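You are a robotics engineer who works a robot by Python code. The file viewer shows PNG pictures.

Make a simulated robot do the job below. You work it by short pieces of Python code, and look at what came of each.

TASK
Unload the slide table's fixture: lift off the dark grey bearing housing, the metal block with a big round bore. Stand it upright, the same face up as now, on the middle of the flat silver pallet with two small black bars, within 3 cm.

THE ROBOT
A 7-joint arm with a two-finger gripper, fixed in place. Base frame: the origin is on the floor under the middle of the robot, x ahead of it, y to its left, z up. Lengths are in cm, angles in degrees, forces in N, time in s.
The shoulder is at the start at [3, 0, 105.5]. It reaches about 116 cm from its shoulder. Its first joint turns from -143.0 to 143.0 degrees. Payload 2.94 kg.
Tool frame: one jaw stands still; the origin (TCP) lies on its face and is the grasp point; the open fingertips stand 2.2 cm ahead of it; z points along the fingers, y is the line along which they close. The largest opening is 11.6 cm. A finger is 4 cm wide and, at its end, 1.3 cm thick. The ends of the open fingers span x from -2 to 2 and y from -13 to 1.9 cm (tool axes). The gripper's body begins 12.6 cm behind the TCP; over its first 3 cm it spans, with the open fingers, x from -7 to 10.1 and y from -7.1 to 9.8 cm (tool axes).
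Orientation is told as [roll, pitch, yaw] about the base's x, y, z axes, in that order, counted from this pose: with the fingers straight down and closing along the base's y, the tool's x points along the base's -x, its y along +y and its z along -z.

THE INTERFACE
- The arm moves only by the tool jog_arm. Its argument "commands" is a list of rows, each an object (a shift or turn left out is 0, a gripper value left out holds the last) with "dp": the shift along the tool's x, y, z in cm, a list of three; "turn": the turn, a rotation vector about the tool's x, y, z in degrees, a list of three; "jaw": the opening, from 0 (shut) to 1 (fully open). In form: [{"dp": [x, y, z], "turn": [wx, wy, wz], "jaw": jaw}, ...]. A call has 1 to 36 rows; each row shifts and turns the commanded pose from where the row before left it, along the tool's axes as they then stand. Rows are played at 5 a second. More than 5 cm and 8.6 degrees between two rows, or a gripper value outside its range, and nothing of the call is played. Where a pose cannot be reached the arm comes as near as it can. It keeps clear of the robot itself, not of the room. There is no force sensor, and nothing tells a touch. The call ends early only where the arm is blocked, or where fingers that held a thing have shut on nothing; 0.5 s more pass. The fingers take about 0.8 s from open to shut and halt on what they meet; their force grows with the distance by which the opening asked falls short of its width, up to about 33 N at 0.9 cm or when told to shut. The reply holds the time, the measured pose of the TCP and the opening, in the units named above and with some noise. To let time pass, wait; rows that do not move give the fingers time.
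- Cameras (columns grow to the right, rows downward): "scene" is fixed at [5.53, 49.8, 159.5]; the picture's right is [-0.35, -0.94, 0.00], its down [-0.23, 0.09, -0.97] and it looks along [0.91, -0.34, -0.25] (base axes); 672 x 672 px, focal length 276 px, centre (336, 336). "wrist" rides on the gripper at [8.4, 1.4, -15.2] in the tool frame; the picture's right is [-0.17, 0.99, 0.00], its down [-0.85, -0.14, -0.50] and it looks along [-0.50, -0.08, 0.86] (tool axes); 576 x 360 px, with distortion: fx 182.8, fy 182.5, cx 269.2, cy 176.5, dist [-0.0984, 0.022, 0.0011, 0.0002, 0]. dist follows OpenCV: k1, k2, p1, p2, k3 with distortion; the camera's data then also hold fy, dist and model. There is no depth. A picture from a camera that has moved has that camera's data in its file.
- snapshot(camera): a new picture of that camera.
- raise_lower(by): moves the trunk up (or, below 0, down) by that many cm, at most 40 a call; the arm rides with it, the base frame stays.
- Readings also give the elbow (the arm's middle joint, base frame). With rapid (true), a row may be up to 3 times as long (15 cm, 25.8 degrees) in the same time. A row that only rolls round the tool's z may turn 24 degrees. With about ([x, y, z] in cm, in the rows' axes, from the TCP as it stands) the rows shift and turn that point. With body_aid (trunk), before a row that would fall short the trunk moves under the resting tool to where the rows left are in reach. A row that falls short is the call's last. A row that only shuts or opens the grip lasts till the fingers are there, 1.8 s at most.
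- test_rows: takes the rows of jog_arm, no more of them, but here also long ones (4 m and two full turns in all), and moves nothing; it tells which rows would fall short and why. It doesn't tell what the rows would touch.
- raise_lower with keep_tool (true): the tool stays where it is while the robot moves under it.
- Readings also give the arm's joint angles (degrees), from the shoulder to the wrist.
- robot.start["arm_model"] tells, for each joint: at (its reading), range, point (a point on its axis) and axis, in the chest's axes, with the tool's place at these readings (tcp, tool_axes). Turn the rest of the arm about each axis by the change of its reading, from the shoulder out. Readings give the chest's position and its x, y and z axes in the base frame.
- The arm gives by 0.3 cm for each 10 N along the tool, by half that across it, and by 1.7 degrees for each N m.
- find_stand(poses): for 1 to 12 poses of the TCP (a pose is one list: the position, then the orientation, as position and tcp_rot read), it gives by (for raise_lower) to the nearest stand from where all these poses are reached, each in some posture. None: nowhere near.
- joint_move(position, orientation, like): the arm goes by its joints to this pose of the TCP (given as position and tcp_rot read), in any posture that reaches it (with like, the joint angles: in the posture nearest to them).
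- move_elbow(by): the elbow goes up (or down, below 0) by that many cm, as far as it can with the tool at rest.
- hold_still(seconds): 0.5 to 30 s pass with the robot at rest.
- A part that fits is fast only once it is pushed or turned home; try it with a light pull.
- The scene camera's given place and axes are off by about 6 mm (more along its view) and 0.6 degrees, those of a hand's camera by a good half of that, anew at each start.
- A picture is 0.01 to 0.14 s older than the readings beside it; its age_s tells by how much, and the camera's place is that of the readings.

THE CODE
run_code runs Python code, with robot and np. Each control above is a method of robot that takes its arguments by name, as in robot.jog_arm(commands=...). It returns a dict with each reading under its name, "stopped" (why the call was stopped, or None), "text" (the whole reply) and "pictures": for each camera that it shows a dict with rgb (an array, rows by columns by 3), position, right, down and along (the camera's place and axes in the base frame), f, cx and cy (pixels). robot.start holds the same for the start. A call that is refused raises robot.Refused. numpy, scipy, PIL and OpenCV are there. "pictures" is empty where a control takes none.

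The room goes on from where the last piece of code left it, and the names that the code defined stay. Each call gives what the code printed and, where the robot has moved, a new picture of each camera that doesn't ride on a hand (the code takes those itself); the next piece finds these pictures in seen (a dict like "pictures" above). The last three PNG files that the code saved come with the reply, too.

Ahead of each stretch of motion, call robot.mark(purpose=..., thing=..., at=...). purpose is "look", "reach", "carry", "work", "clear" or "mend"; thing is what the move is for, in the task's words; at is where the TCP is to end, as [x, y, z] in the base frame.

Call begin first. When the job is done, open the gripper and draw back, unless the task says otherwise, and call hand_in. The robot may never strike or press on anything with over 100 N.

Request:
begin()

```text
The code runs in /workdir/runs/start0.
clock: 0.0
position: [60.15, 2.92, 112.25]
tcp_rot: [0.0, 0.2, 0.0]
finger_gap: 11.61
joint angles: [-6.8, 12.6, 2.9, 14.9, -4.6, 27.5, 3.9]
elbow: [38.22, 1.65, 150.54]
trunk travel left (down, up): [-23.3, 25.7]
chest position: [0.23, 0.02, 113.85]
chest axes: [[1.0, -0.0002, -0.0019], [0.0002, 1.0, -0.0001], [0.0019, 0.0001, 1.0]]
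at 0 s; pictures: scene
```

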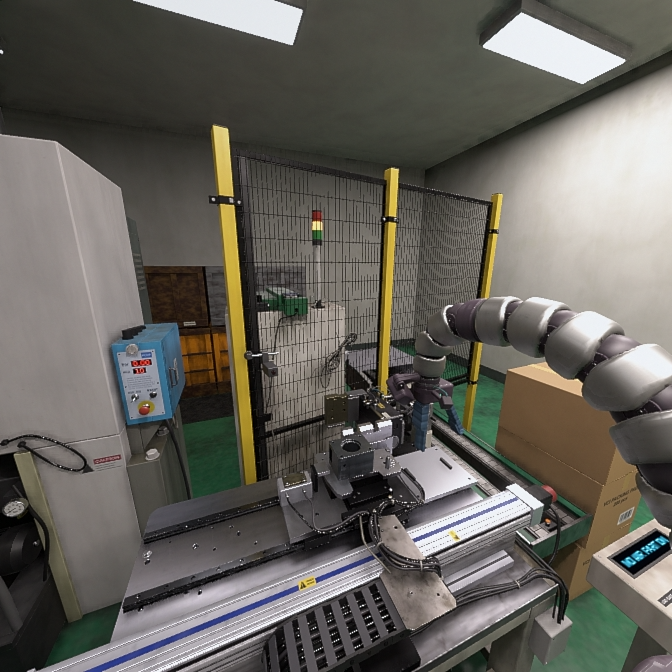

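```python
from PIL import Image
import cv2
print({k:(v if k not in('pictures',) else list(v)) for k,v in robot.start.items()})
s=robot.snapshot(camera='scene'); w=robot.snapshot(camera='wrist')
S=s['pictures']['scene']; W=w['pictures']['wrist']
print({k:v for k,v in S.items() if k!='rgb'});print({k:v for k,v in W.items() if k!='rgb'})
Image.fromarray(S['rgb']).crop((270,360,520,560)).resize((1250,1000),Image.LANCZOS).save('a.png')
Image.fromarray(W['rgb']).resize((1440,900),Image.LANCZOS).save('b.png')
```

```text
{'stopped': None, 'text': 'clock: 0.0\nposition: [60.15, 2.92, 112.25]\ntcp_rot: [0.0, 0.2, 0.0]\nfinger_gap: 11.61\njoint angles: [-6.8, 12.6, 2.9, 14.9, -4.6, 27.5, 3.9]\nelbow: [38.22, 1.65, 150.54]\ntrunk travel left (down, up): [-23.3, 25.7]\nchest position: [0.23, 0.02, 113.85]\nchest axes: [[1.0, -0.0002, -0.0019], [0.0002, 1.0, -0.0001], [0.0019, 0.0001, 1.0]]', 'clock': 0.0, 'position': [60.15, 2.92, 112.25], 'tcp_rot': [0.0, 0.2, 0.0], 'finger_gap': 11.61, 'joint angles': [-6.8, 12.6, 2.9, 14.9, -4.6, 27.5, 3.9], 'elbow': [38.22, 1.65, 150.54], 'trunk travel left (down, up)': [-23.3, 25.7], 'chest position': [0.23, 0.02, 113.85], 'chest axes': [[1.0, -0.0002, -0.0019], [0.0002, 1.0, -0.0001], [0.0019, 0.0001, 1.0]], 'pictures': ['scene', 'wrist'], 'arm_model': {'at': [-6.78, 12.59, 2.86, 14.91, -4.57, 27.48, 3.88], 'range': [[-141.0, 141.0], [-24.0, 37.0], [-36.0, 36.0], [-17.0, 37.0], [-164.0, 164.0], [-39.0, 39.0], [-172.0, 172.0]], 'point': [[2.79, -0.01, -8.4], [7.11, 0.51, 12.94], [15.42, 1.15, 23.73], [38.11, 1.42, 36.69], [44.85, 1.87, 35.81], [59.61, 2.87, 25.08], [59.63, 2.87, 19.08]], 'axis': [[0.0019, 0.0001, -1.0], [-0.354, 2.979, -0.0004], [1.5723, 0.1867, -1.2219], [-0.2274, 3.981, 0.3156], [0.9894, 0.0667, -0.1289], [-0.2019, 2.9932, -0.0002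], [0.0027, 0.0001, -1.0]], 'slides': [False, False, False, False, False, False, False], 'tcp': [59.68, 2.87, -1.22], 'tool_axes': [[-1.0, 0.0003, -0.0027], [0.0003, 1.0, 0.0001], [0.0027, 0.0001, -1.0]]}}
{'position': array([  5.53,  49.8 , 159.5 ]), 'right': array([-0.3526, -0.9358,  0.    ]), 'down': array([-0.2341,  0.0882, -0.9682]), 'along': array([ 0.906 , -0.3414, -0.2502]), 'f': 276.1, 'cx': 336.0, 'cy': 336.0, 'age_s': 0.079}
{'position': array([ 51.88,   4.34, 127.55]), 'right': array([1.671e-01, 9.859e-01, 5.000e-04]), 'down': array([ 0.8519, -0.1447,  0.5033]), 'along': array([ 0.4963, -0.0838, -0.8641]), 'f': 182.8, 'cx': 269.2, 'cy': 176.5, 'fy': 182.5, 'dist': array([-0.0984,  0.022 ,  0.0011,  0.0002,  0.    ]), 'model': 'radial', 'age_s': 0.029}
at 0 s; pictures: a.png, b.png
```

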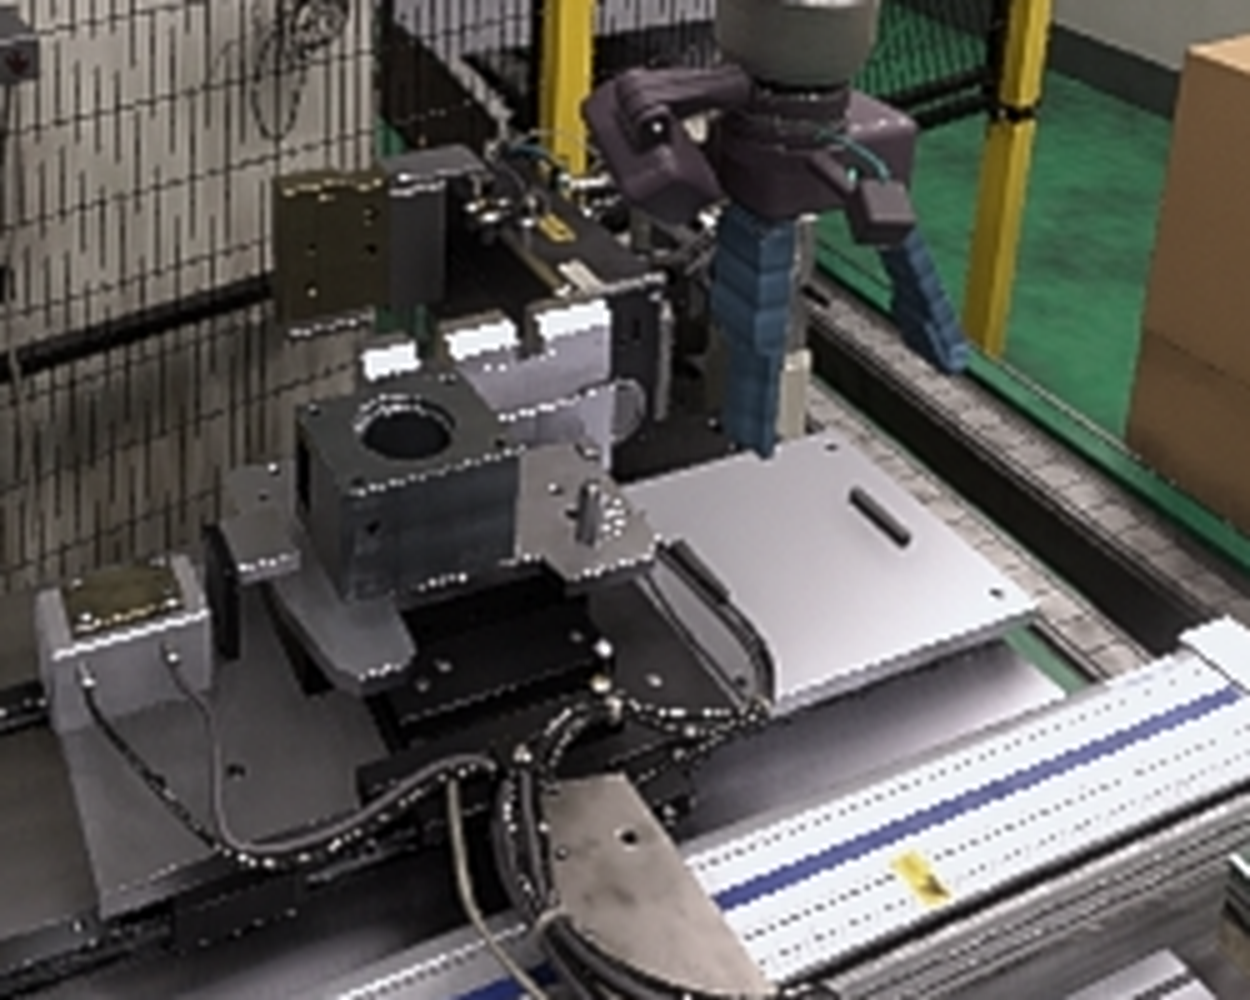

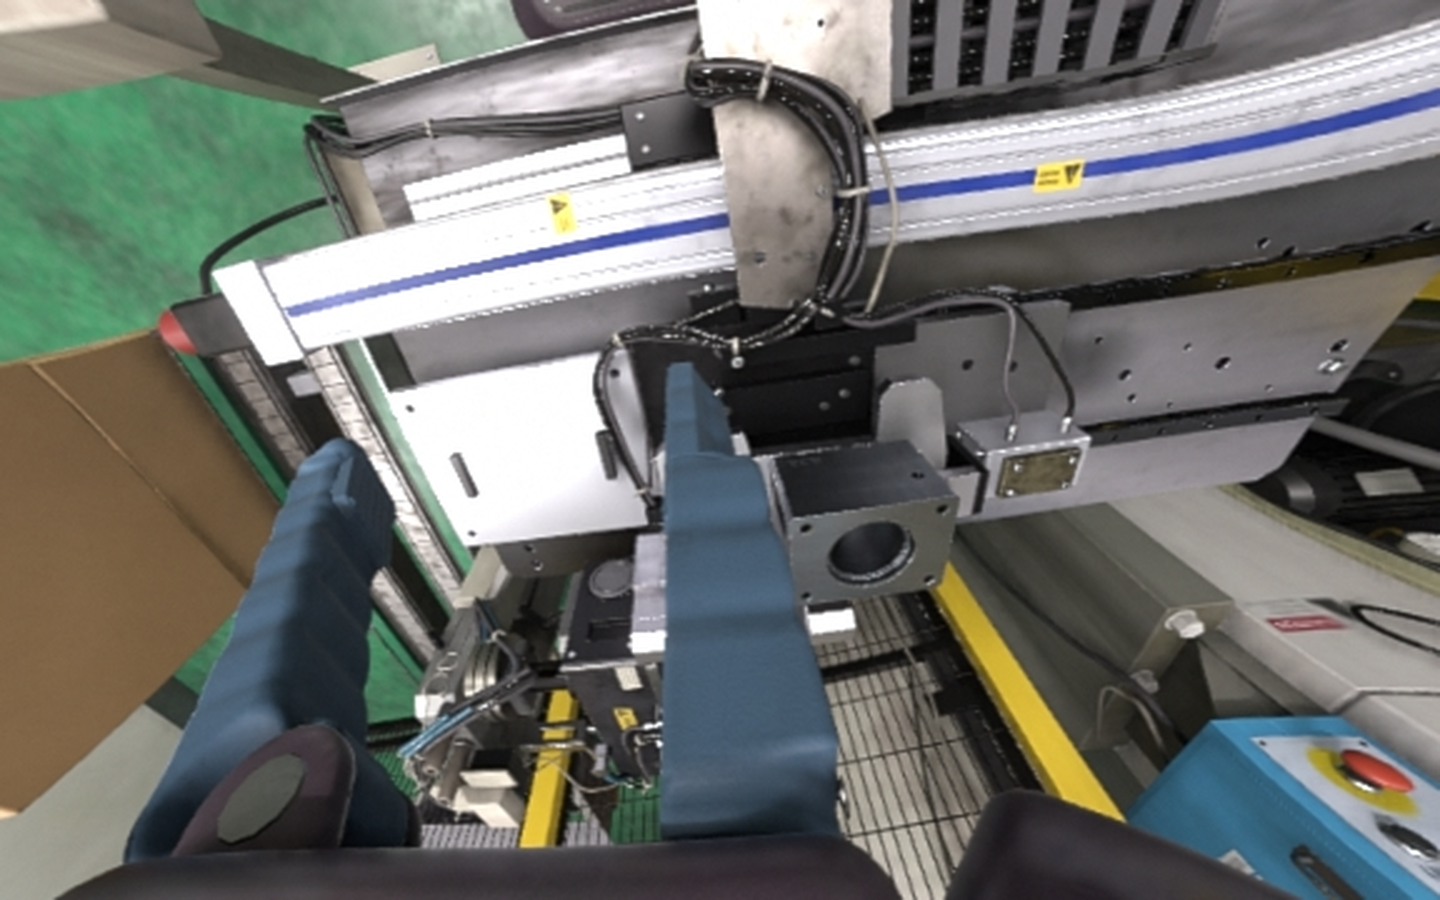

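```python
from PIL import ImageDraw
def avg(cam,n=4):
    ps=[robot.snapshot(camera=cam)['pictures'][cam] for i in range(n)]
    P=dict(ps[0]); P['rgb']=np.mean([p['rgb'] for p in ps],0).astype(np.uint8)
    for k in('position','right','down','along'): P[k]=np.mean([p[k] for p in ps],0)
    return P
def zoom(P,box,k,name,gamma=0.7,step=10):
    a=(255*(P['rgb']/255.)**gamma).astype(np.uint8)
    im=Image.fromarray(a).crop(box).resize(((box[2]-box[0])*k,(box[3]-box[1])*k),Image.BICUBIC)
    d=ImageDraw.Draw(im)
    for x in range(-(-box[0]//step)*step,box[2],step):
        X=(x-box[0]+.5)*k; d.line([X,0,X,10],fill='red'); d.text((X+2,10),str(x),fill='red')
        for y in range(-(-box[1]//step)*step,box[3],step):
            Y=(y-box[1]+.5)*k; d.ellipse([X-1,Y-1,X+1,Y+1],fill='red')
    for y in range(-(-box[1]//step)*step,box[3],step):
        Y=(y-box[1]+.5)*k; d.line([0,Y,10,Y],fill='red'); d.text((12,Y-5),str(y),fill='red')
    im.save(name); return im
def ray(P,u,v):
    if 'dist' in P:
        K=np.array([[P['f'],0,P['cx']],[0,P['fy'],P['cy']],[0,0,1]])
        x,y=cv2.undistortPointsIter(np.array([[[u,v]]],float),K,np.array(P['dist']),None,None,(3,100,1e-9))[0,0]
    else: x,y=(u-P['cx'])/P['f'],(v-P['cy'])/P['f']
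    d=x*P['right']+y*P['down']+P['along']; return np.array(P['position']),d/np.linalg.norm(d)
def proj(P,X):
    d=np.array(X,float)-P['position']; c=np.array([d@P['right'],d@P['down'],d@P['along']])
    if 'dist' in P:
        K=np.array([[P['f'],0,P['cx']],[0,P['fy'],P['cy']],[0,0,1]])
        return cv2.projectPoints(c.reshape(1,1,3),np.zeros(3),np.zeros(3),K,np.array(P['dist']))[0][0,0]
    return np.array([P['cx']+P['f']*c[0]/c[2],P['cy']+P['f']*c[1]/c[2]])
def tri(*obs):
    A=np.zeros((3,3));b=np.zeros(3);rs=[ray(*o) for o in obs]
    for o,d in rs:
        M=np.eye(3)-np.outer(d,d);A+=M;b+=M@o
    X=np.linalg.solve(A,b)
    return X.round(2),[round(float(np.linalg.norm(np.cross(X-o,d))),2) for o,d in rs]
def onz(P,u,v,z):
    o,d=ray(P,u,v); return (o+d*(z-o[2])/d[2]).round(2)
S0=avg('scene');W0=avg('wrist')
zoom(S0,(305,415,415,510),11,'a.png')
zoom(W0,(290,140,410,265),9,'b.png')
zoom(W0,(140,125,290,245),8,'c.png',gamma=1.3)
```

```text
at 0 s; pictures: a.png, b.png, c.png
```

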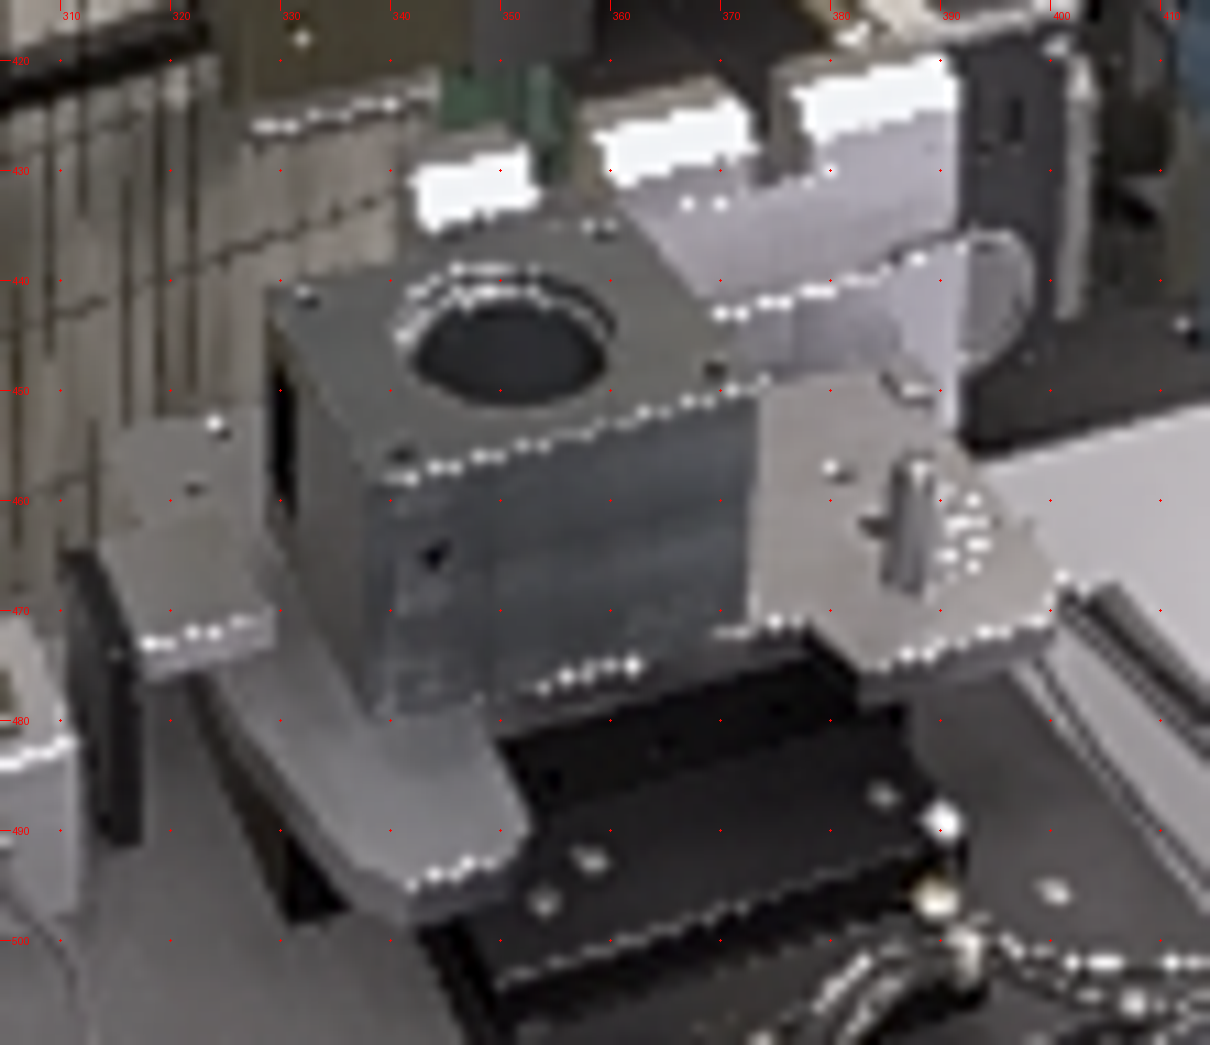

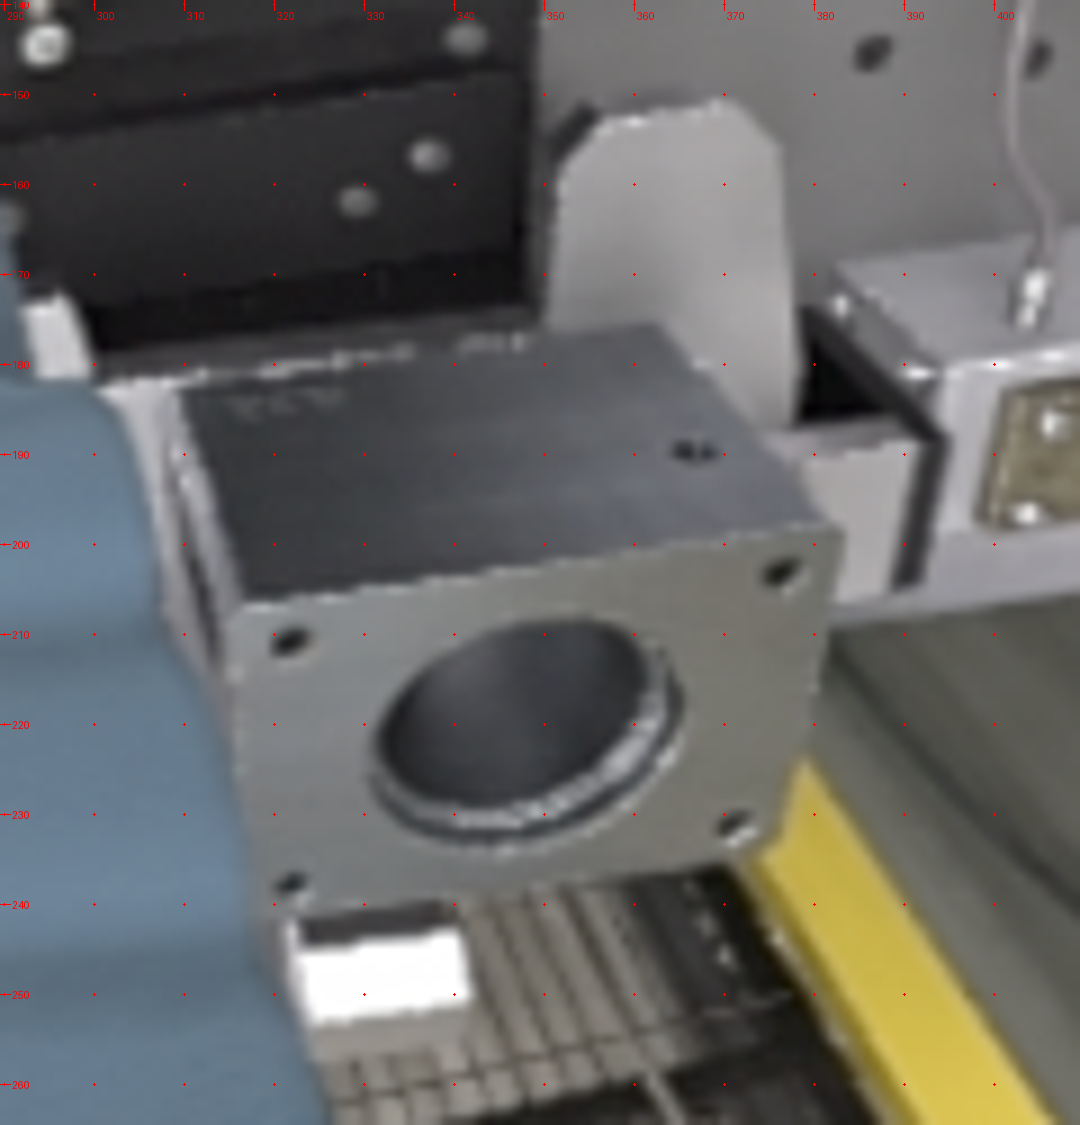

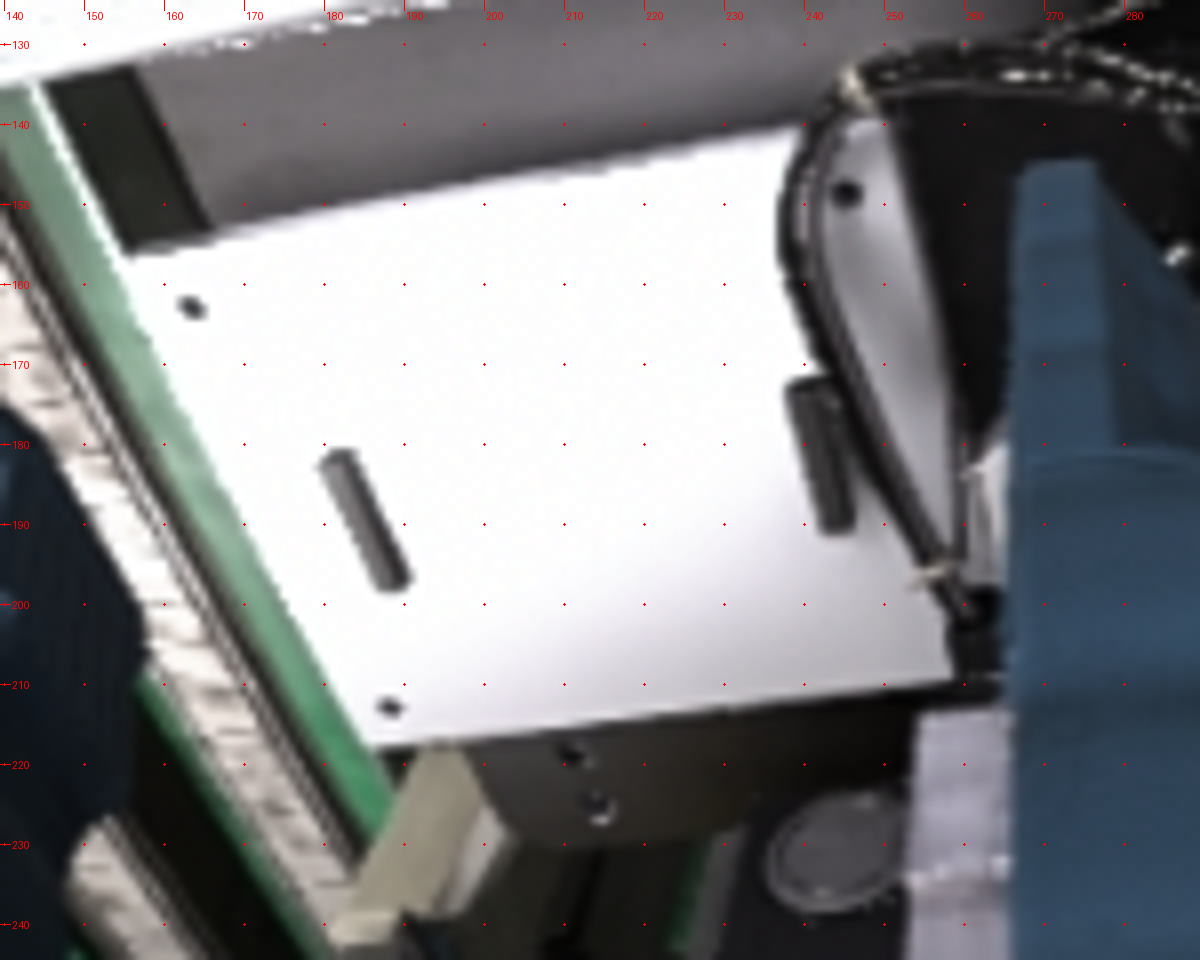

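```python
pairs={'h near-left(+y)':((341.1,455.8),(376.2,203.0)),'h near-right':((369.5,448.1),(321.6,210.7)),'h far-left':((332.5,441.5),(371.2,231.3)),'h far-right':((359.2,435.5),(321.9,237.9)),
'corner top near +y':((338.3,458.7),(383,198)),'corner top near -y':((374,449.2),(315.5,207)),'bottom near +y':((338.3,480),(362.5,175.5)),'bottom near -y':((372.6,471.7),(309,182)),'side hole':((344,465),(366.5,189.7)),
'screw1':((358.3,492.7),(337.2,156.8)),'screw2':((354,496.5),(341.3,143.8)),'white blk':((342,430.5),(341,243))}
for k,(a,b) in pairs.items(): print(k,tri((S0,*a),(W0,*b)))
zoom(S0,(380,430,490,515),11,'a.png',gamma=1)
```

```text
h near-left(+y) (array([ 76.78,  21.32, 100.04]), [0.31, 0.31])
h near-right (array([77.45, 10.65, 99.47]), [0.16, 0.16])
h far-left (array([ 84.72,  21.36, 100.08]), [0.32, 0.32])
h far-right (array([85.64, 10.65, 99.28]), [0.3, 0.3])
corner top near +y (array([75.9 , 22.62, 99.93]), [0.28, 0.28])
corner top near -y (array([76.38,  9.49, 99.42]), [0.11, 0.11])
bottom near +y (array([76.05, 22.43, 91.33]), [0.01, 0.01])
bottom near -y (array([76.04,  9.84, 90.77]), [0.04, 0.04])
side hole (array([75.71, 20.68, 97.02]), [0.17, 0.17])
screw1 (array([71.63, 17.24, 88.54]), [0.02, 0.02])
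screw2 (array([69.54, 18.86, 88.48]), [1.05, 1.05])
white blk (array([89.88, 15.48, 99.  ]), [0.44, 0.44])
at 0 s; pictures: a.png
```

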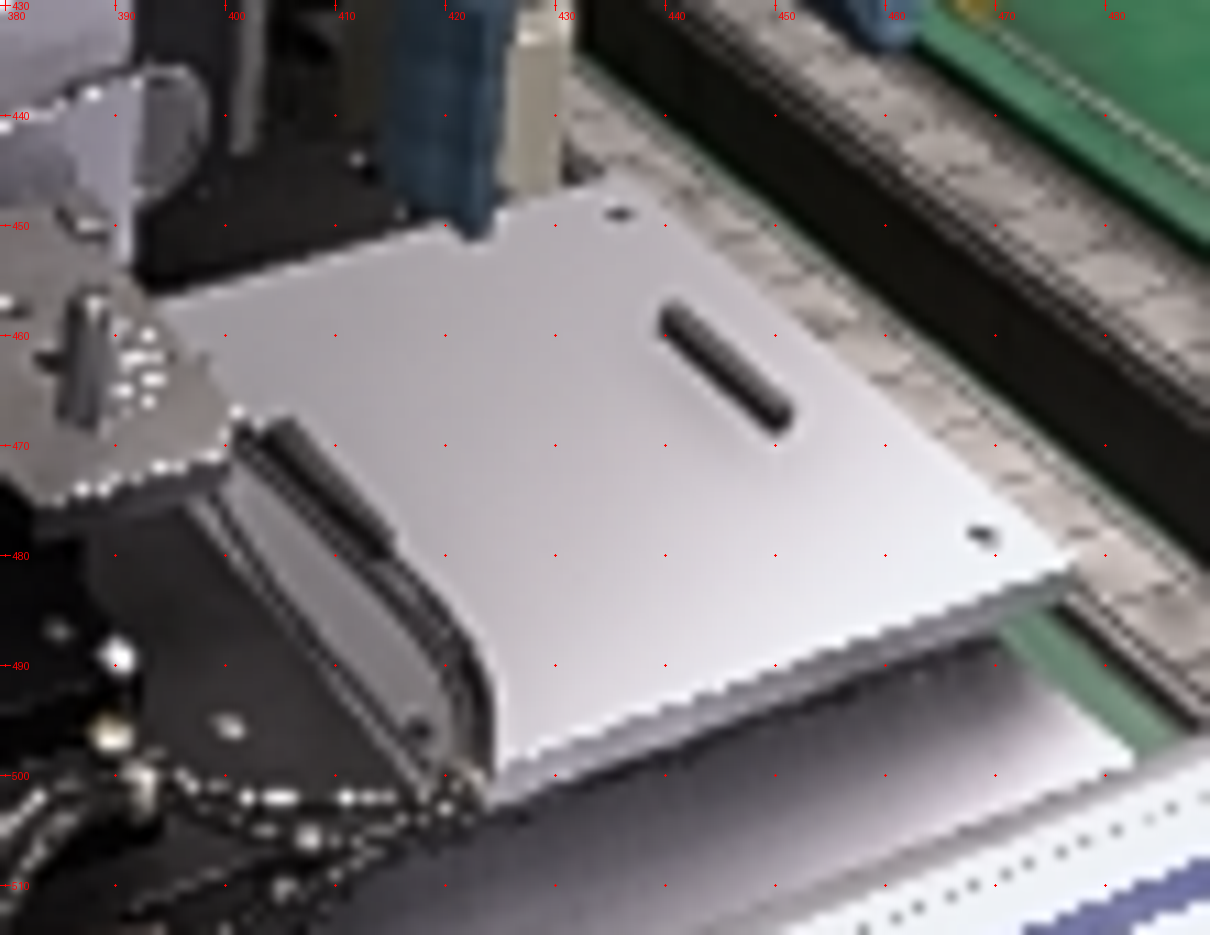

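```python
pp={'hole near -y':((468.8,478.1),(163.4,162.8)),'hole far -y':((435.7,449),(188.3,212.8)),'hole near +y':((417.5,495.7),(245.3,148.6)),'corner near -y':((478,480.3),(155,156.7)),'corner far -y':((436.5,444.8),(186,218.3)),
'bar -y mid':((445.5,462.6),(185.2,189.6)),'bar +y far':((405.3,468.5),(244.2,190.5))}
for k,(a,b) in pp.items(): print(k,tri((S0,*a),(W0,*b)))
for z in(85,86,87):
    print(z,[onz(W0,*p,z) for p in [(155,156.7),(186,218.3),(258.7,209.3),(250,139),(185.2,189.6),(242.3,181.5)]])
print(proj(S0,[60.15,2.92,110.05]),proj(S0,[60.15,-8.7,110.05]),proj(W0,[60.15,2.92,110.05]),proj(W0,[58.15,2.92,110.05]),proj(W0,[60.15,-8.7,110.05]))
zoom(S0,(375,350,485,465),10,'a.png',gamma=.7)
zoom(W0,(30,120,370,360),4,'b.png',gamma=.6,step=20)
```

```text
hole near -y (array([ 68.38, -27.44,  83.01]), [0.82, 0.82])
hole far -y (array([ 90.32, -30.98,  78.8 ]), [0.66, 0.66])
hole near +y (array([68.81, -4.59, 82.11]), [0.46, 0.46])
corner near -y (array([ 65.88, -28.74,  83.7 ]), [0.56, 0.56])
corner far -y (array([ 92.16, -32.67,  79.34]), [0.48, 0.48])
bar -y mid (array([ 78.45, -25.52,  82.35]), [0.66, 0.66])
bar +y far (array([81.98, -8.33, 81.76]), [0.21, 0.21])
85 [array([ 65.32, -28.38,  85.  ]), array([ 87.12, -28.61,  85.  ]), array([87.1 , -4.83, 85.  ]), array([65.18, -2.61, 85.  ]), array([ 76.57, -24.31,  85.  ]), array([76.65, -7.33, 85.  ])]
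86 [array([ 65.  , -27.61,  86.  ]), array([ 86.3 , -27.84,  86.  ]), array([86.27, -4.62, 86.  ]), array([64.86, -2.44, 86.  ]), array([ 75.99, -23.64,  86.  ]), array([76.07, -7.05, 86.  ])]
87 [array([ 64.69, -26.84,  87.  ]), array([ 85.47, -27.07,  87.  ]), array([85.45, -4.4 , 87.  ]), array([64.55, -2.28, 87.  ]), array([ 75.4 , -22.96,  87.  ]), array([75.49, -6.78, 87.  ])]
[423.27101169 445.76965198] [455.72976683 436.99005943] [268.94709542 161.82410137] [265.61798937 144.1941582 ] [168.94167961 177.64818172]
at 0 s; pictures: a.png, b.png
```

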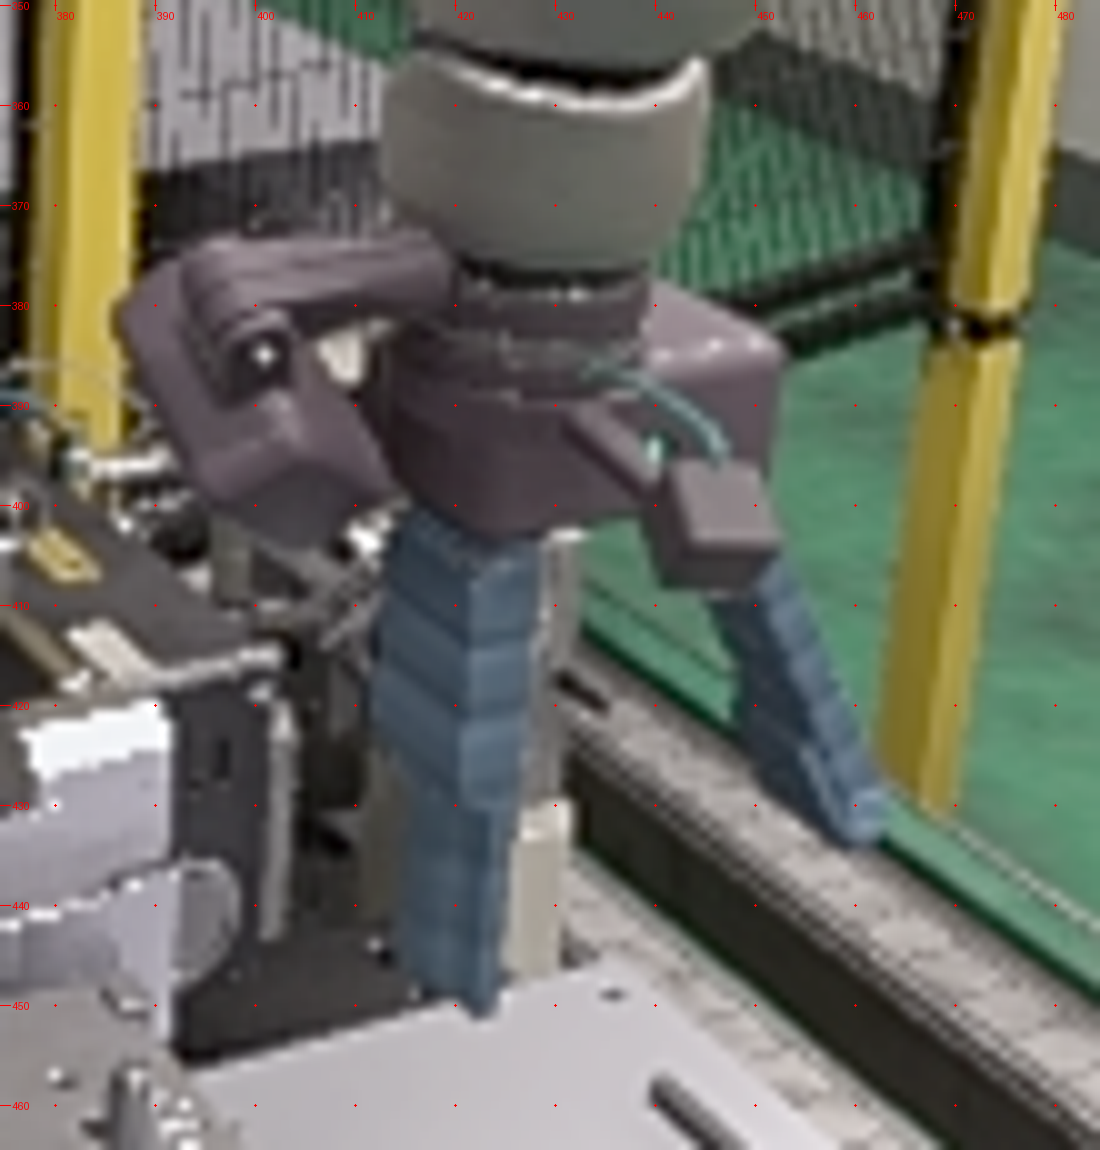

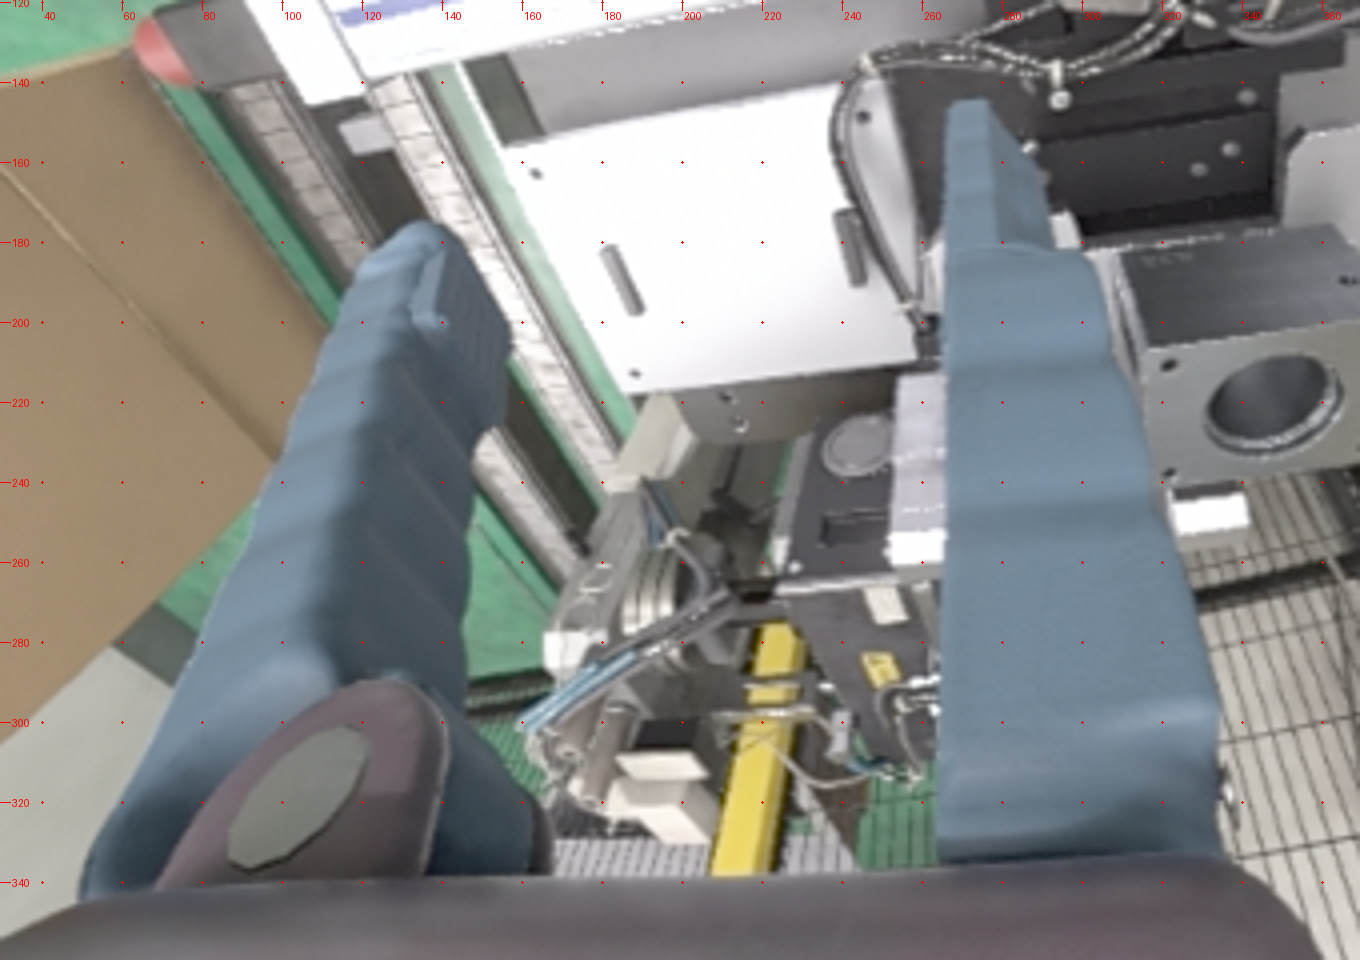

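```python
from scipy.spatial.transform import Rotation as Rot
R0=np.diag([-1.,1,-1])
def Rtool(rpy): return Rot.from_euler('xyz',rpy,degrees=True).as_matrix()@R0
p0=np.array(robot.start['position']);Rs=Rtool(robot.start['tcp_rot'])
def ontoolx(P,u,v,x,p=p0,R=Rs):
    o,d=ray(P,u,v);o=R.T@(o-p);d=R.T@d
    return (o+d*(x-o[0])/d[0]).round(2)
zoom(W0,(100,165,180,245),13,'a.png',gamma=.5)
for n,u,v,x in [('pivot',104,317,2.6),('tip',135,175,2),('pad tip',140,183,2),('pad root',137,200,2),('pad tip far',157,203,-2),('pad root far',155,224,-2),('inner near',112,260,2),('inner far',146,240,-2),('inner far2',146,280,-2),('outer',119,187,2),('outer',95,240,2),
 ('fix tip in',266.5,145,2),('fix tip out',276.5,144.5,2),('fix pad root',266,182,2),('fix pad root o',279,181,2),('fix out',303,186,2),('fix out',307,210,2),('fix out',318,245,2),('fix in',265,245,2),('fix out',333,295,2)]:
    X=ontoolx(W0,u,v,x);print(n,X,proj(S0,p0+Rs@X).round(1))
zoom(S0,(435,395,475,440),24,'b.png',gamma=.6,step=5)
```

```text
pivot [  2.6   -5.08 -12.95] [449.7 397.7]
tip [  2.   -13.35  -0.11] [466.4 432.6]
pad tip [  2.   -11.35  -2.13] [461.8 427.8]
pad root [ 2.   -9.69 -4.94] [458.3 420.1]
pad tip far [ -2.   -13.15   0.33] [455.5 426.8]
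pad root far [ -2.   -11.33  -3.21] [451.9 417.5]
inner near [  2.    -7.5  -10.22] [454.1 404.4]
inner far [ -2.   -11.09  -5.17] [451.9 411.7]
inner far2 [-2.   -8.79 -8.87] [446.9 401.6]
outer [  2.   -13.56  -2.24] [467.9 425.9]
outer [ 2.   -9.99 -8.72] [460.7 407.8]
fix tip in [2.   0.09 1.91] [427.7 449.2]
fix tip out [2.   1.09 1.61] [424.8 449.1]
fix pad root [ 2.    0.14 -5.01] [429.7 426.9]
fix pad root o [ 2.    1.01 -5.12] [427.  427.2]
fix out [ 2.    2.43 -6.08] [422.9 425.1]
fix out [ 2.    2.29 -8.24] [424.  417.7]
fix out [  2.     2.36 -10.41] [424.4 410.3]
fix in [  2.     0.17 -10.1 ] [431.2 409.9]
fix out [  2.     2.41 -12.41] [424.9 403.4]
at 0 s; pictures: a.png, b.png
```

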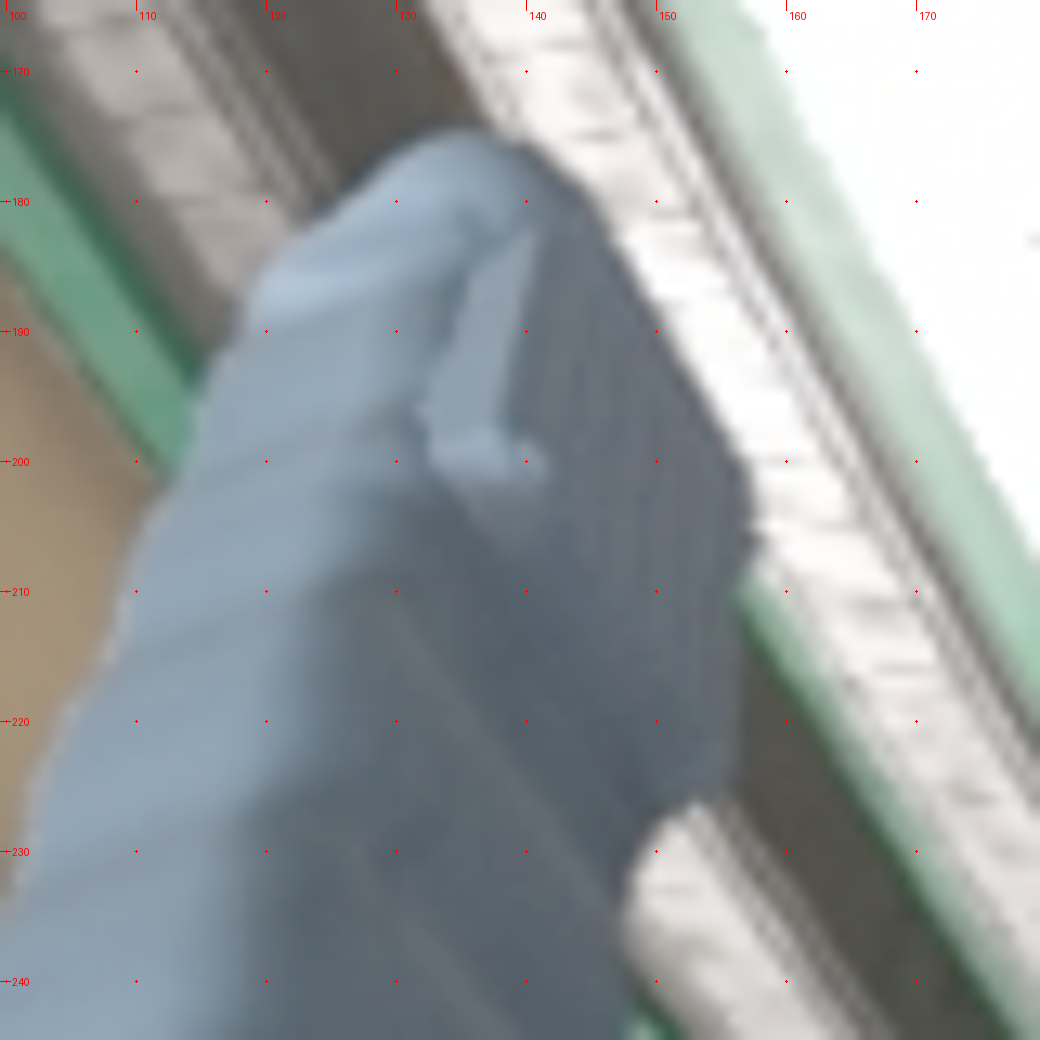

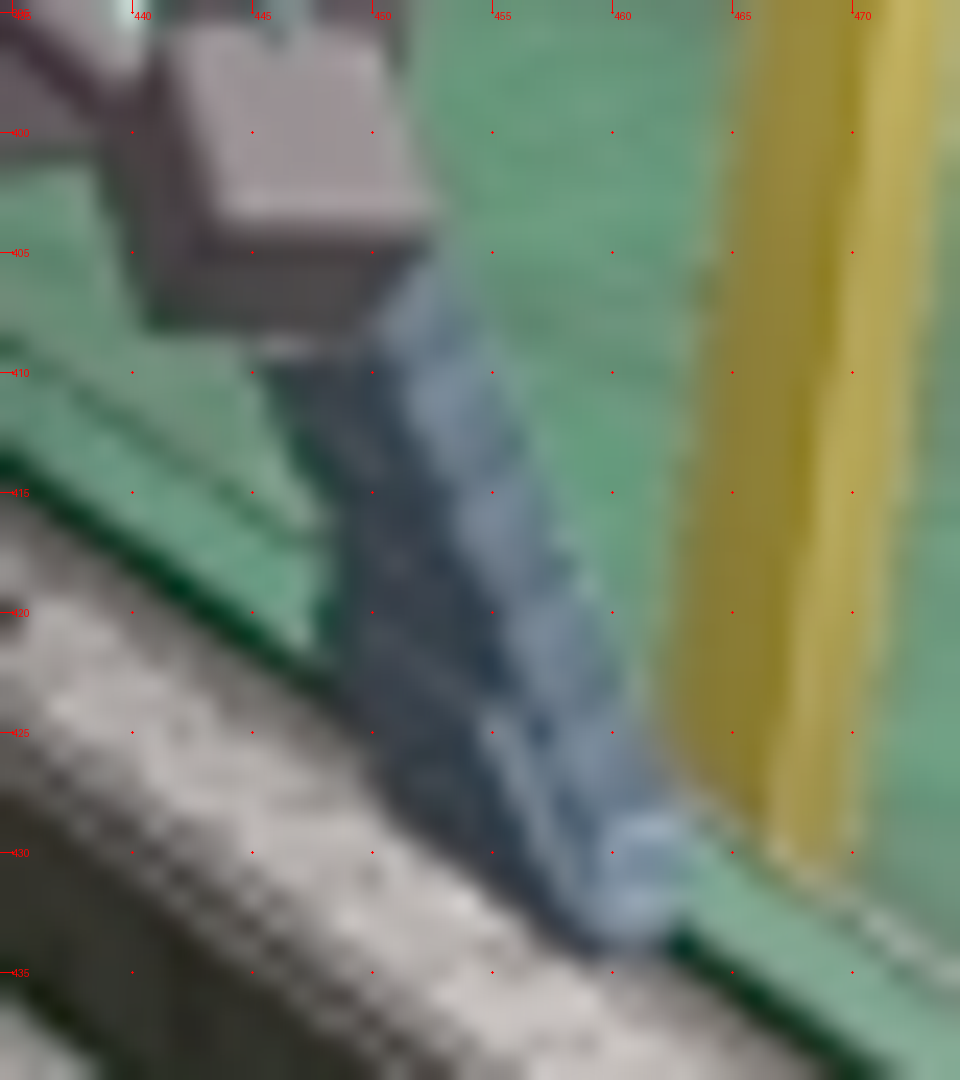

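```python
def circ(pts):
    pts=np.array(pts)[:,:2];A=np.c_[2*pts,np.ones(len(pts))];s=np.linalg.lstsq(A,(pts**2).sum(1),rcond=None)[0]
    r=np.sqrt(s[2]+s[0]**2+s[1]**2);return s[:2].round(2),round(r,2),(np.linalg.norm(pts-s[:2],axis=1)-r).round(2)
zb=lambda X,Y:(290+X/9-.5,140+Y/9-.5)
outer=[(570,617),(650,640),(683,700),(640,785),(560,830),(480,846),(400,825),(369,770),(400,695),(480,638)]
print(circ([onz(W0,*zb(*p),99.7) for p in outer]))
inner=[(645,690),(620,745),(560,792),(480,813),(410,795),(382,755)]
print(circ([onz(W0,*zb(*p),99.3) for p in inner]))
def state(r):
    global cur,curR,last
    last=r;cur=np.array(r['position']);curR=Rtool(r['tcp_rot'])
state(robot.start)
def rows_to(pts,jaw=None):
    out=[];p=cur.copy()
    for q in pts:
        q=np.array(q,float);out.append({'dp':(curR.T@(q-p)).tolist()});p=q
    return out
print(robot.test_rows(commands=rows_to([(80.5,15.5,108),(81,15,97),(81,15,106),(77,-17.5,104),(77,-17.5,88),(77,-17.5,105)]))['text'])
print(robot.find_stand(poses=[[81,15,108,0,0,0],[81,15,97,0,0,0],[77,-17.5,104,0,0,0],[77,-17.5,88,0,0,0]])['text'])
```

```text
(array([81.53, 16.22]), np.float64(3.66), array([ 0.02,  0.05,  0.06, -0.01, -0.13, -0.01,  0.11,  0.06, -0.06,
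       -0.09]))
(array([81.2 , 15.98]), np.float64(3.15), array([ 0.04, -0.04, -0.03,  0.03,  0.03, -0.04]))
would fall short: row 1, 2, 3, 4, 5, 6 (row 1: joint 6 at its end (1 is at the shoulder); short by 10.4 cm and 0.0 degrees; no clear posture reaches the last pose from here; it does with the tool turned by [0.0, -15.0, 0.0] degrees about the base axes; with body_aid the robot looks for a place from which the rows are in reach)
by: None
at 0 s; pictures: scene
```

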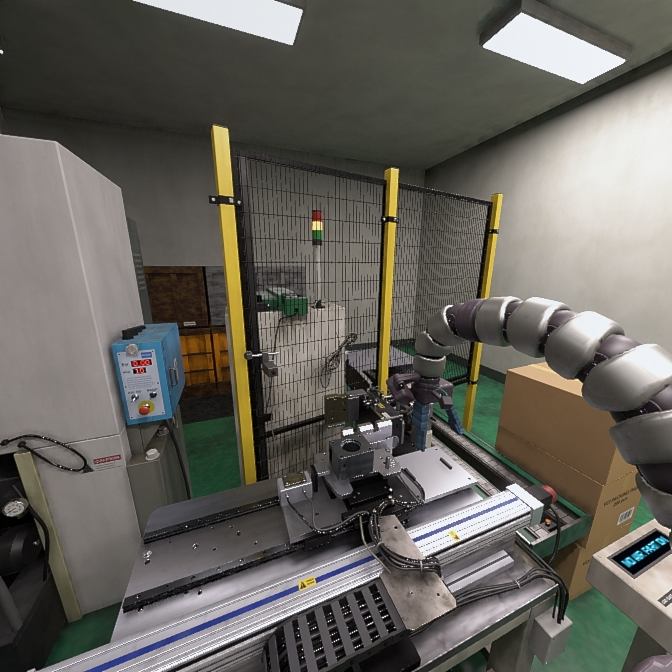

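```python
for pit in (0,-4,-8,-12,-16,-20,-25,-30):
    o=[]
    for P in ([[81,15,108]],[[81,15,97]],[[77,-17.5,104]],[[77,-17.5,88]],[[81,15,108],[81,15,97],[77,-17.5,104],[77,-17.5,88]],[[81,22.5,108],[81,22.5,97],[77,-10,104],[77,-10,88]],[[76,16,108],[76,16,97],[72,-17,104],[72,-17,88]]):
        o.append(robot.find_stand(poses=[p+[0,pit,0] for p in P])['text'].replace('\n',' '))
    print(pit,o)
```

```text
0 ['by: None', 'by: None', 'by: None', 'by: None', 'by: None', 'by: None', 'by: None']
-4 ['by: None', 'by: None', 'by: None', 'by: None', 'by: None', 'by: None', 'by: 10.0']
-8 ['by: None', 'by: None', 'by: 20.0', 'by: 0.0', 'by: None', 'by: None', 'by: 20.0']
-12 ['by: 20.0', 'by: 10.0', 'by: 20.0', 'by: 0.0', 'by: None', 'by: None', 'by: 10.0']
-16 ['by: 20.0', 'by: 10.0', 'by: 10.0', 'by: 0.0', 'by: 20.0', 'by: None', 'by: 10.0']
-20 ['by: 20.0', 'by: 10.0', 'by: 0.0', 'by: 0.0', 'by: 10.0', 'by: 20.0', 'by: 0.0']
-25 ['by: 10.0', 'by: 0.0', 'by: 0.0', 'by: 0.0', 'by: 10.0', 'by: 10.0', 'by: 0.0']
-30 ['by: 0.0', 'by: 0.0', 'by: 0.0', 'by: 0.0', 'by: 0.0', 'by: 10.0', 'by: 0.0']
at 0 s; pictures: scene
```

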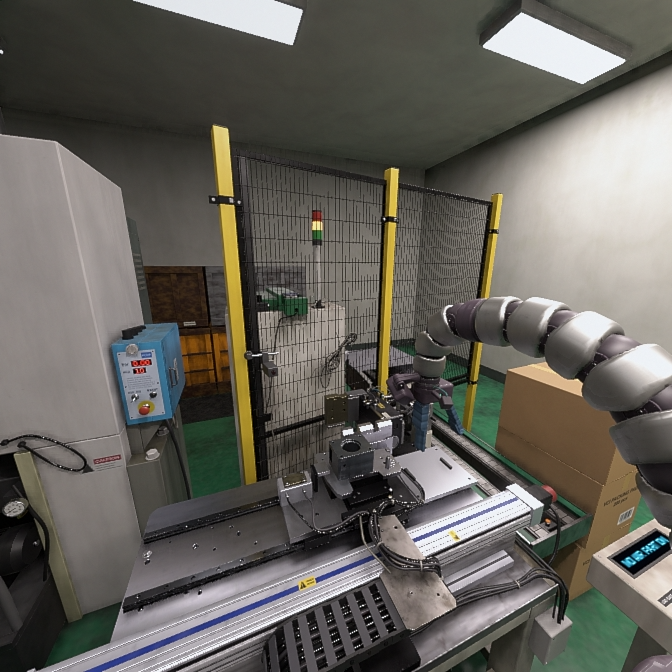

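```python
from scipy.optimize import least_squares
AM=robot.start['arm_model'];q0=np.array(AM['at']);lo,hi=np.array(AM['range']).T
def fk(q,trunk=0):
    R=np.eye(3);t=np.zeros(3);pts=[]
    for i in range(7):
        p=np.array(AM['point'][i]);Ri=Rot.from_rotvec(np.array(AM['axis'][i])*np.radians(q[i]-q0[i])).as_matrix()
        pts.append(R@p+t)
        t=t+R@(p-Ri@p);R=R@Ri
    C=np.array(robot.start['chest axes']).T;c=np.array(robot.start['chest position'])+[0,0,trunk]
    return C@(R@np.array(AM['tcp'])+t)+c,C@R@np.array(AM['tool_axes']).T,np.array([C@p+c for p in pts])
print(fk(q0)[:2])
def ik(p,R,trunk=0,qi=None):
    f=lambda q:np.r_[fk(q,trunk)[0]-p,50*Rot.from_matrix(fk(q,trunk)[1]@R.T).as_rotvec(),.003*(q-q0)[[2,4]]]
    s=least_squares(f,q0 if qi is None else qi,bounds=(lo,hi));return s.x.round(1),np.linalg.norm(s.fun[:6]).round(2)
def Rl(yaw,lean): return Rot.from_euler('y',-lean,degrees=True).as_matrix()@Rot.from_euler('z',yaw,degrees=True).as_matrix()@R0
def rpy(R): return Rot.from_matrix(R@R0.T).as_euler('xyz',degrees=True).round(2).tolist()
for lean in(0,2,4,6,8,12):
    print(lean,[(tr,ik(np.array([76,16,98.]),Rl(90,lean),tr)[1].item()) for tr in(-10,0,5,10,15,20,25)], ik(np.array([76,16,98.]),Rl(90,lean),15)[0])
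for yaw in(90,-90):
  for lean in(0,1,2,3,4,6,8,10,12):
    x=76 if yaw==90 else 78.8
    print(yaw,lean,[robot.find_stand(poses=[p+rpy(Rl(yaw,lean)) for p in P])['text'] for P in([[x,16,97.5]],[[x,16,97.5],[x,16,105]],[[x-4,-17,88]],[[x-4,-17,88],[x-4,-17,103]])])
```

```text
(array([ 59.908256,   2.877942, 112.516321]), array([[-1.00000507e+00,  5.00190000e-04,  8.00020000e-04],
       [ 4.99730000e-04,  9.99999950e-01, -5.40000000e-07],
       [-8.00030000e-04, -5.70000000e-07, -1.00000514e+00]]))
0 [(-10, 6.35), (0, 6.03), (5, 6.35), (10, 7.0), (15, 7.95), (20, 9.21), (25, 10.77)] [-13.5  29.9   0.5  -1.5  -0.   30.8 -77.6]
2 [(-10, 5.56), (0, 5.24), (5, 5.57), (10, 6.22), (15, 7.19), (20, 8.47), (25, 10.06)] [-13.6  29.9   0.5  -1.5  -0.4  30.2 -77.5]
4 [(-10, 4.76), (0, 4.45), (5, 4.79), (10, 5.46), (15, 6.44), (20, 7.75), (25, 9.35)] [-13.8  30.    0.5  -1.5  -0.9  29.7 -77.2]
6 [(-10, 3.97), (0, 3.67), (5, 4.02), (10, 4.7), (15, 5.7), (20, 7.03), (25, 8.66)] [-13.9  30.1   0.4  -1.5  -1.3  29.1 -77. ]
8 [(-10, 3.18), (0, 2.89), (5, 3.25), (10, 3.94), (15, 4.97), (20, 6.32), (25, 7.98)] [-14.1  30.2   0.4  -1.5  -1.8  28.5 -76.7]
12 [(-10, 1.6), (0, 1.35), (5, 1.73), (10, 2.47), (15, 3.54), (20, 4.94), (25, 6.67)] [-14.4  30.4   0.3  -1.5  -2.8  27.2 -76.1]
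90 0 ['by: None', 'by: None', 'by: 0.0', 'by: 10.0']
90 1 ['by: None', 'by: None', 'by: 0.0', 'by: 10.0']
90 2 ['by: None', 'by: None', 'by: 0.0', 'by: 10.0']
90 3 ['by: 10.0', 'by: None', 'by: 0.0', 'by: 10.0']
90 4 ['by: 10.0', 'by: 20.0', 'by: 0.0', 'by: 10.0']
90 6 ['by: 10.0', 'by: 20.0', 'by: 0.0', 'by: 0.0']
90 8 ['by: 10.0', 'by: 20.0', 'by: 0.0', 'by: 0.0']
90 10 ['by: 10.0', 'by: 10.0', 'by: 0.0', 'by: 0.0']
90 12 ['by: 0.0', 'by: 10.0', 'by: 0.0', 'by: 0.0']
-90 0 ['by: None', 'by: None', 'by: None', 'by: None']
-90 1 ['by: None', 'by: None', 'by: 0.0', 'by: None']
-90 2 ['by: None', 'by: None', 'by: 0.0', 'by: 10.0']
-90 3 ['by: None', 'by: None', 'by: 0.0', 'by: 10.0']
-90 4 ['by: None', 'by: None', 'by: 0.0', 'by: 10.0']
-90 6 ['by: None', 'by: None', 'by: 0.0', 'by: 10.0']
-90 8 ['by: 10.0', 'by: None', 'by: 0.0', 'by: 10.0']
-90 10 ['by: 10.0', 'by: 20.0', 'by: 0.0', 'by: 10.0']
-90 12 ['by: 10.0', 'by: 20.0', 'by: 0.0', 'by: 0.0']
at 0 s; pictures: scene
```

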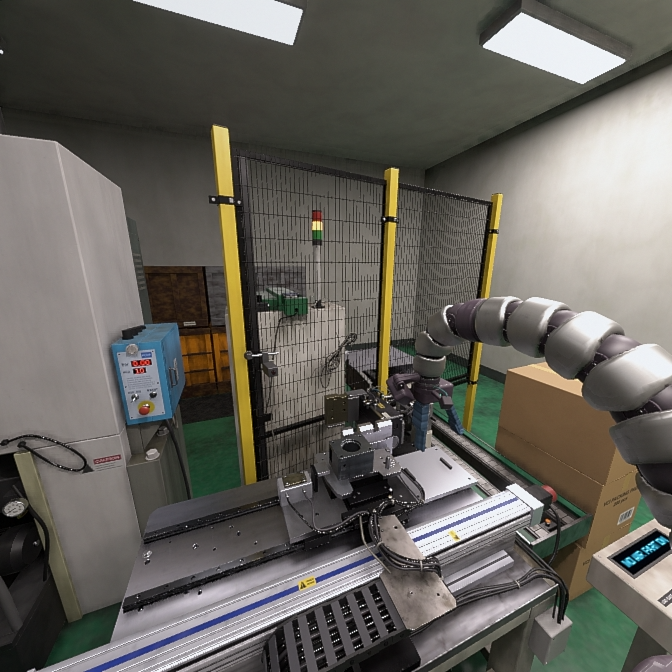

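```python
def mkrows(poses,p=None,R=None):
    p=cur.copy() if p is None else np.array(p,float);R=curR.copy() if R is None else R;out=[]
    for e in poses:
        q,Q=np.array(e[0],float),e[1]
        r={'dp':(R.T@(q-p)).round(3).tolist(),'turn':np.degrees(Rot.from_matrix(R.T@Q).as_rotvec()).round(3).tolist()}
        if len(e)>2 and e[2] is not None:r['jaw']=float(e[2])
        out.append(r);p,R=q,Q
    return out
for yaw,x,leans in((90,76,(2,4,6,8)),(-90,78.8,(8,10,12))):
  for lean in leans:
    for tr in(10,14,18):
        d=np.array([0,0,-tr]);Q=Rl(yaw,lean)
        t=robot.test_rows(commands=mkrows([(np.array(p)+d,Q) for p in[(x-1,16,105),(x,16,97.5),(x,16,105),(x-3,-17,104),(x-3,-17,88)]]))['text']
        print(yaw,lean,tr,t[:150])
```

```text
90 2 10 would fall short: row 3 (row 3: the arm can't take that pose from this posture; short by 2.8 cm and 0.0 degrees; another posture of the arm reaches th
90 2 14 would fall short: row 2 (row 2: the arm can't take that pose from this posture; short by 1.0 cm and 0.0 degrees; another posture of the arm reaches th
90 2 18 would fall short: row 2, 3 (row 2: the arm can't take that pose from this posture; short by 2.7 cm and 0.0 degrees; another posture of the arm reaches
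90 4 10 every row is in reach
90 4 14 every row is in reach
90 4 18 every row is in reach
90 6 10 every row is in reach
90 6 14 every row is in reach
90 6 18 every row is in reach
90 8 10 every row is in reach
90 8 14 every row is in reach
90 8 18 every row is in reach
-90 8 10 every row is in reach
-90 8 14 every row is in reach
-90 8 18 would fall short: row 2 (row 2: the arm can't take that pose from this posture; short by 1.0 cm and 0.0 degrees; another posture of the arm reaches th
-90 10 10 every row is in reach
-90 10 14 every row is in reach
-90 10 18 every row is in reach
-90 12 10 every row is in reach
-90 12 14 every row is in reach
-90 12 18 every row is in reach
at 0 s; pictures: scene
```

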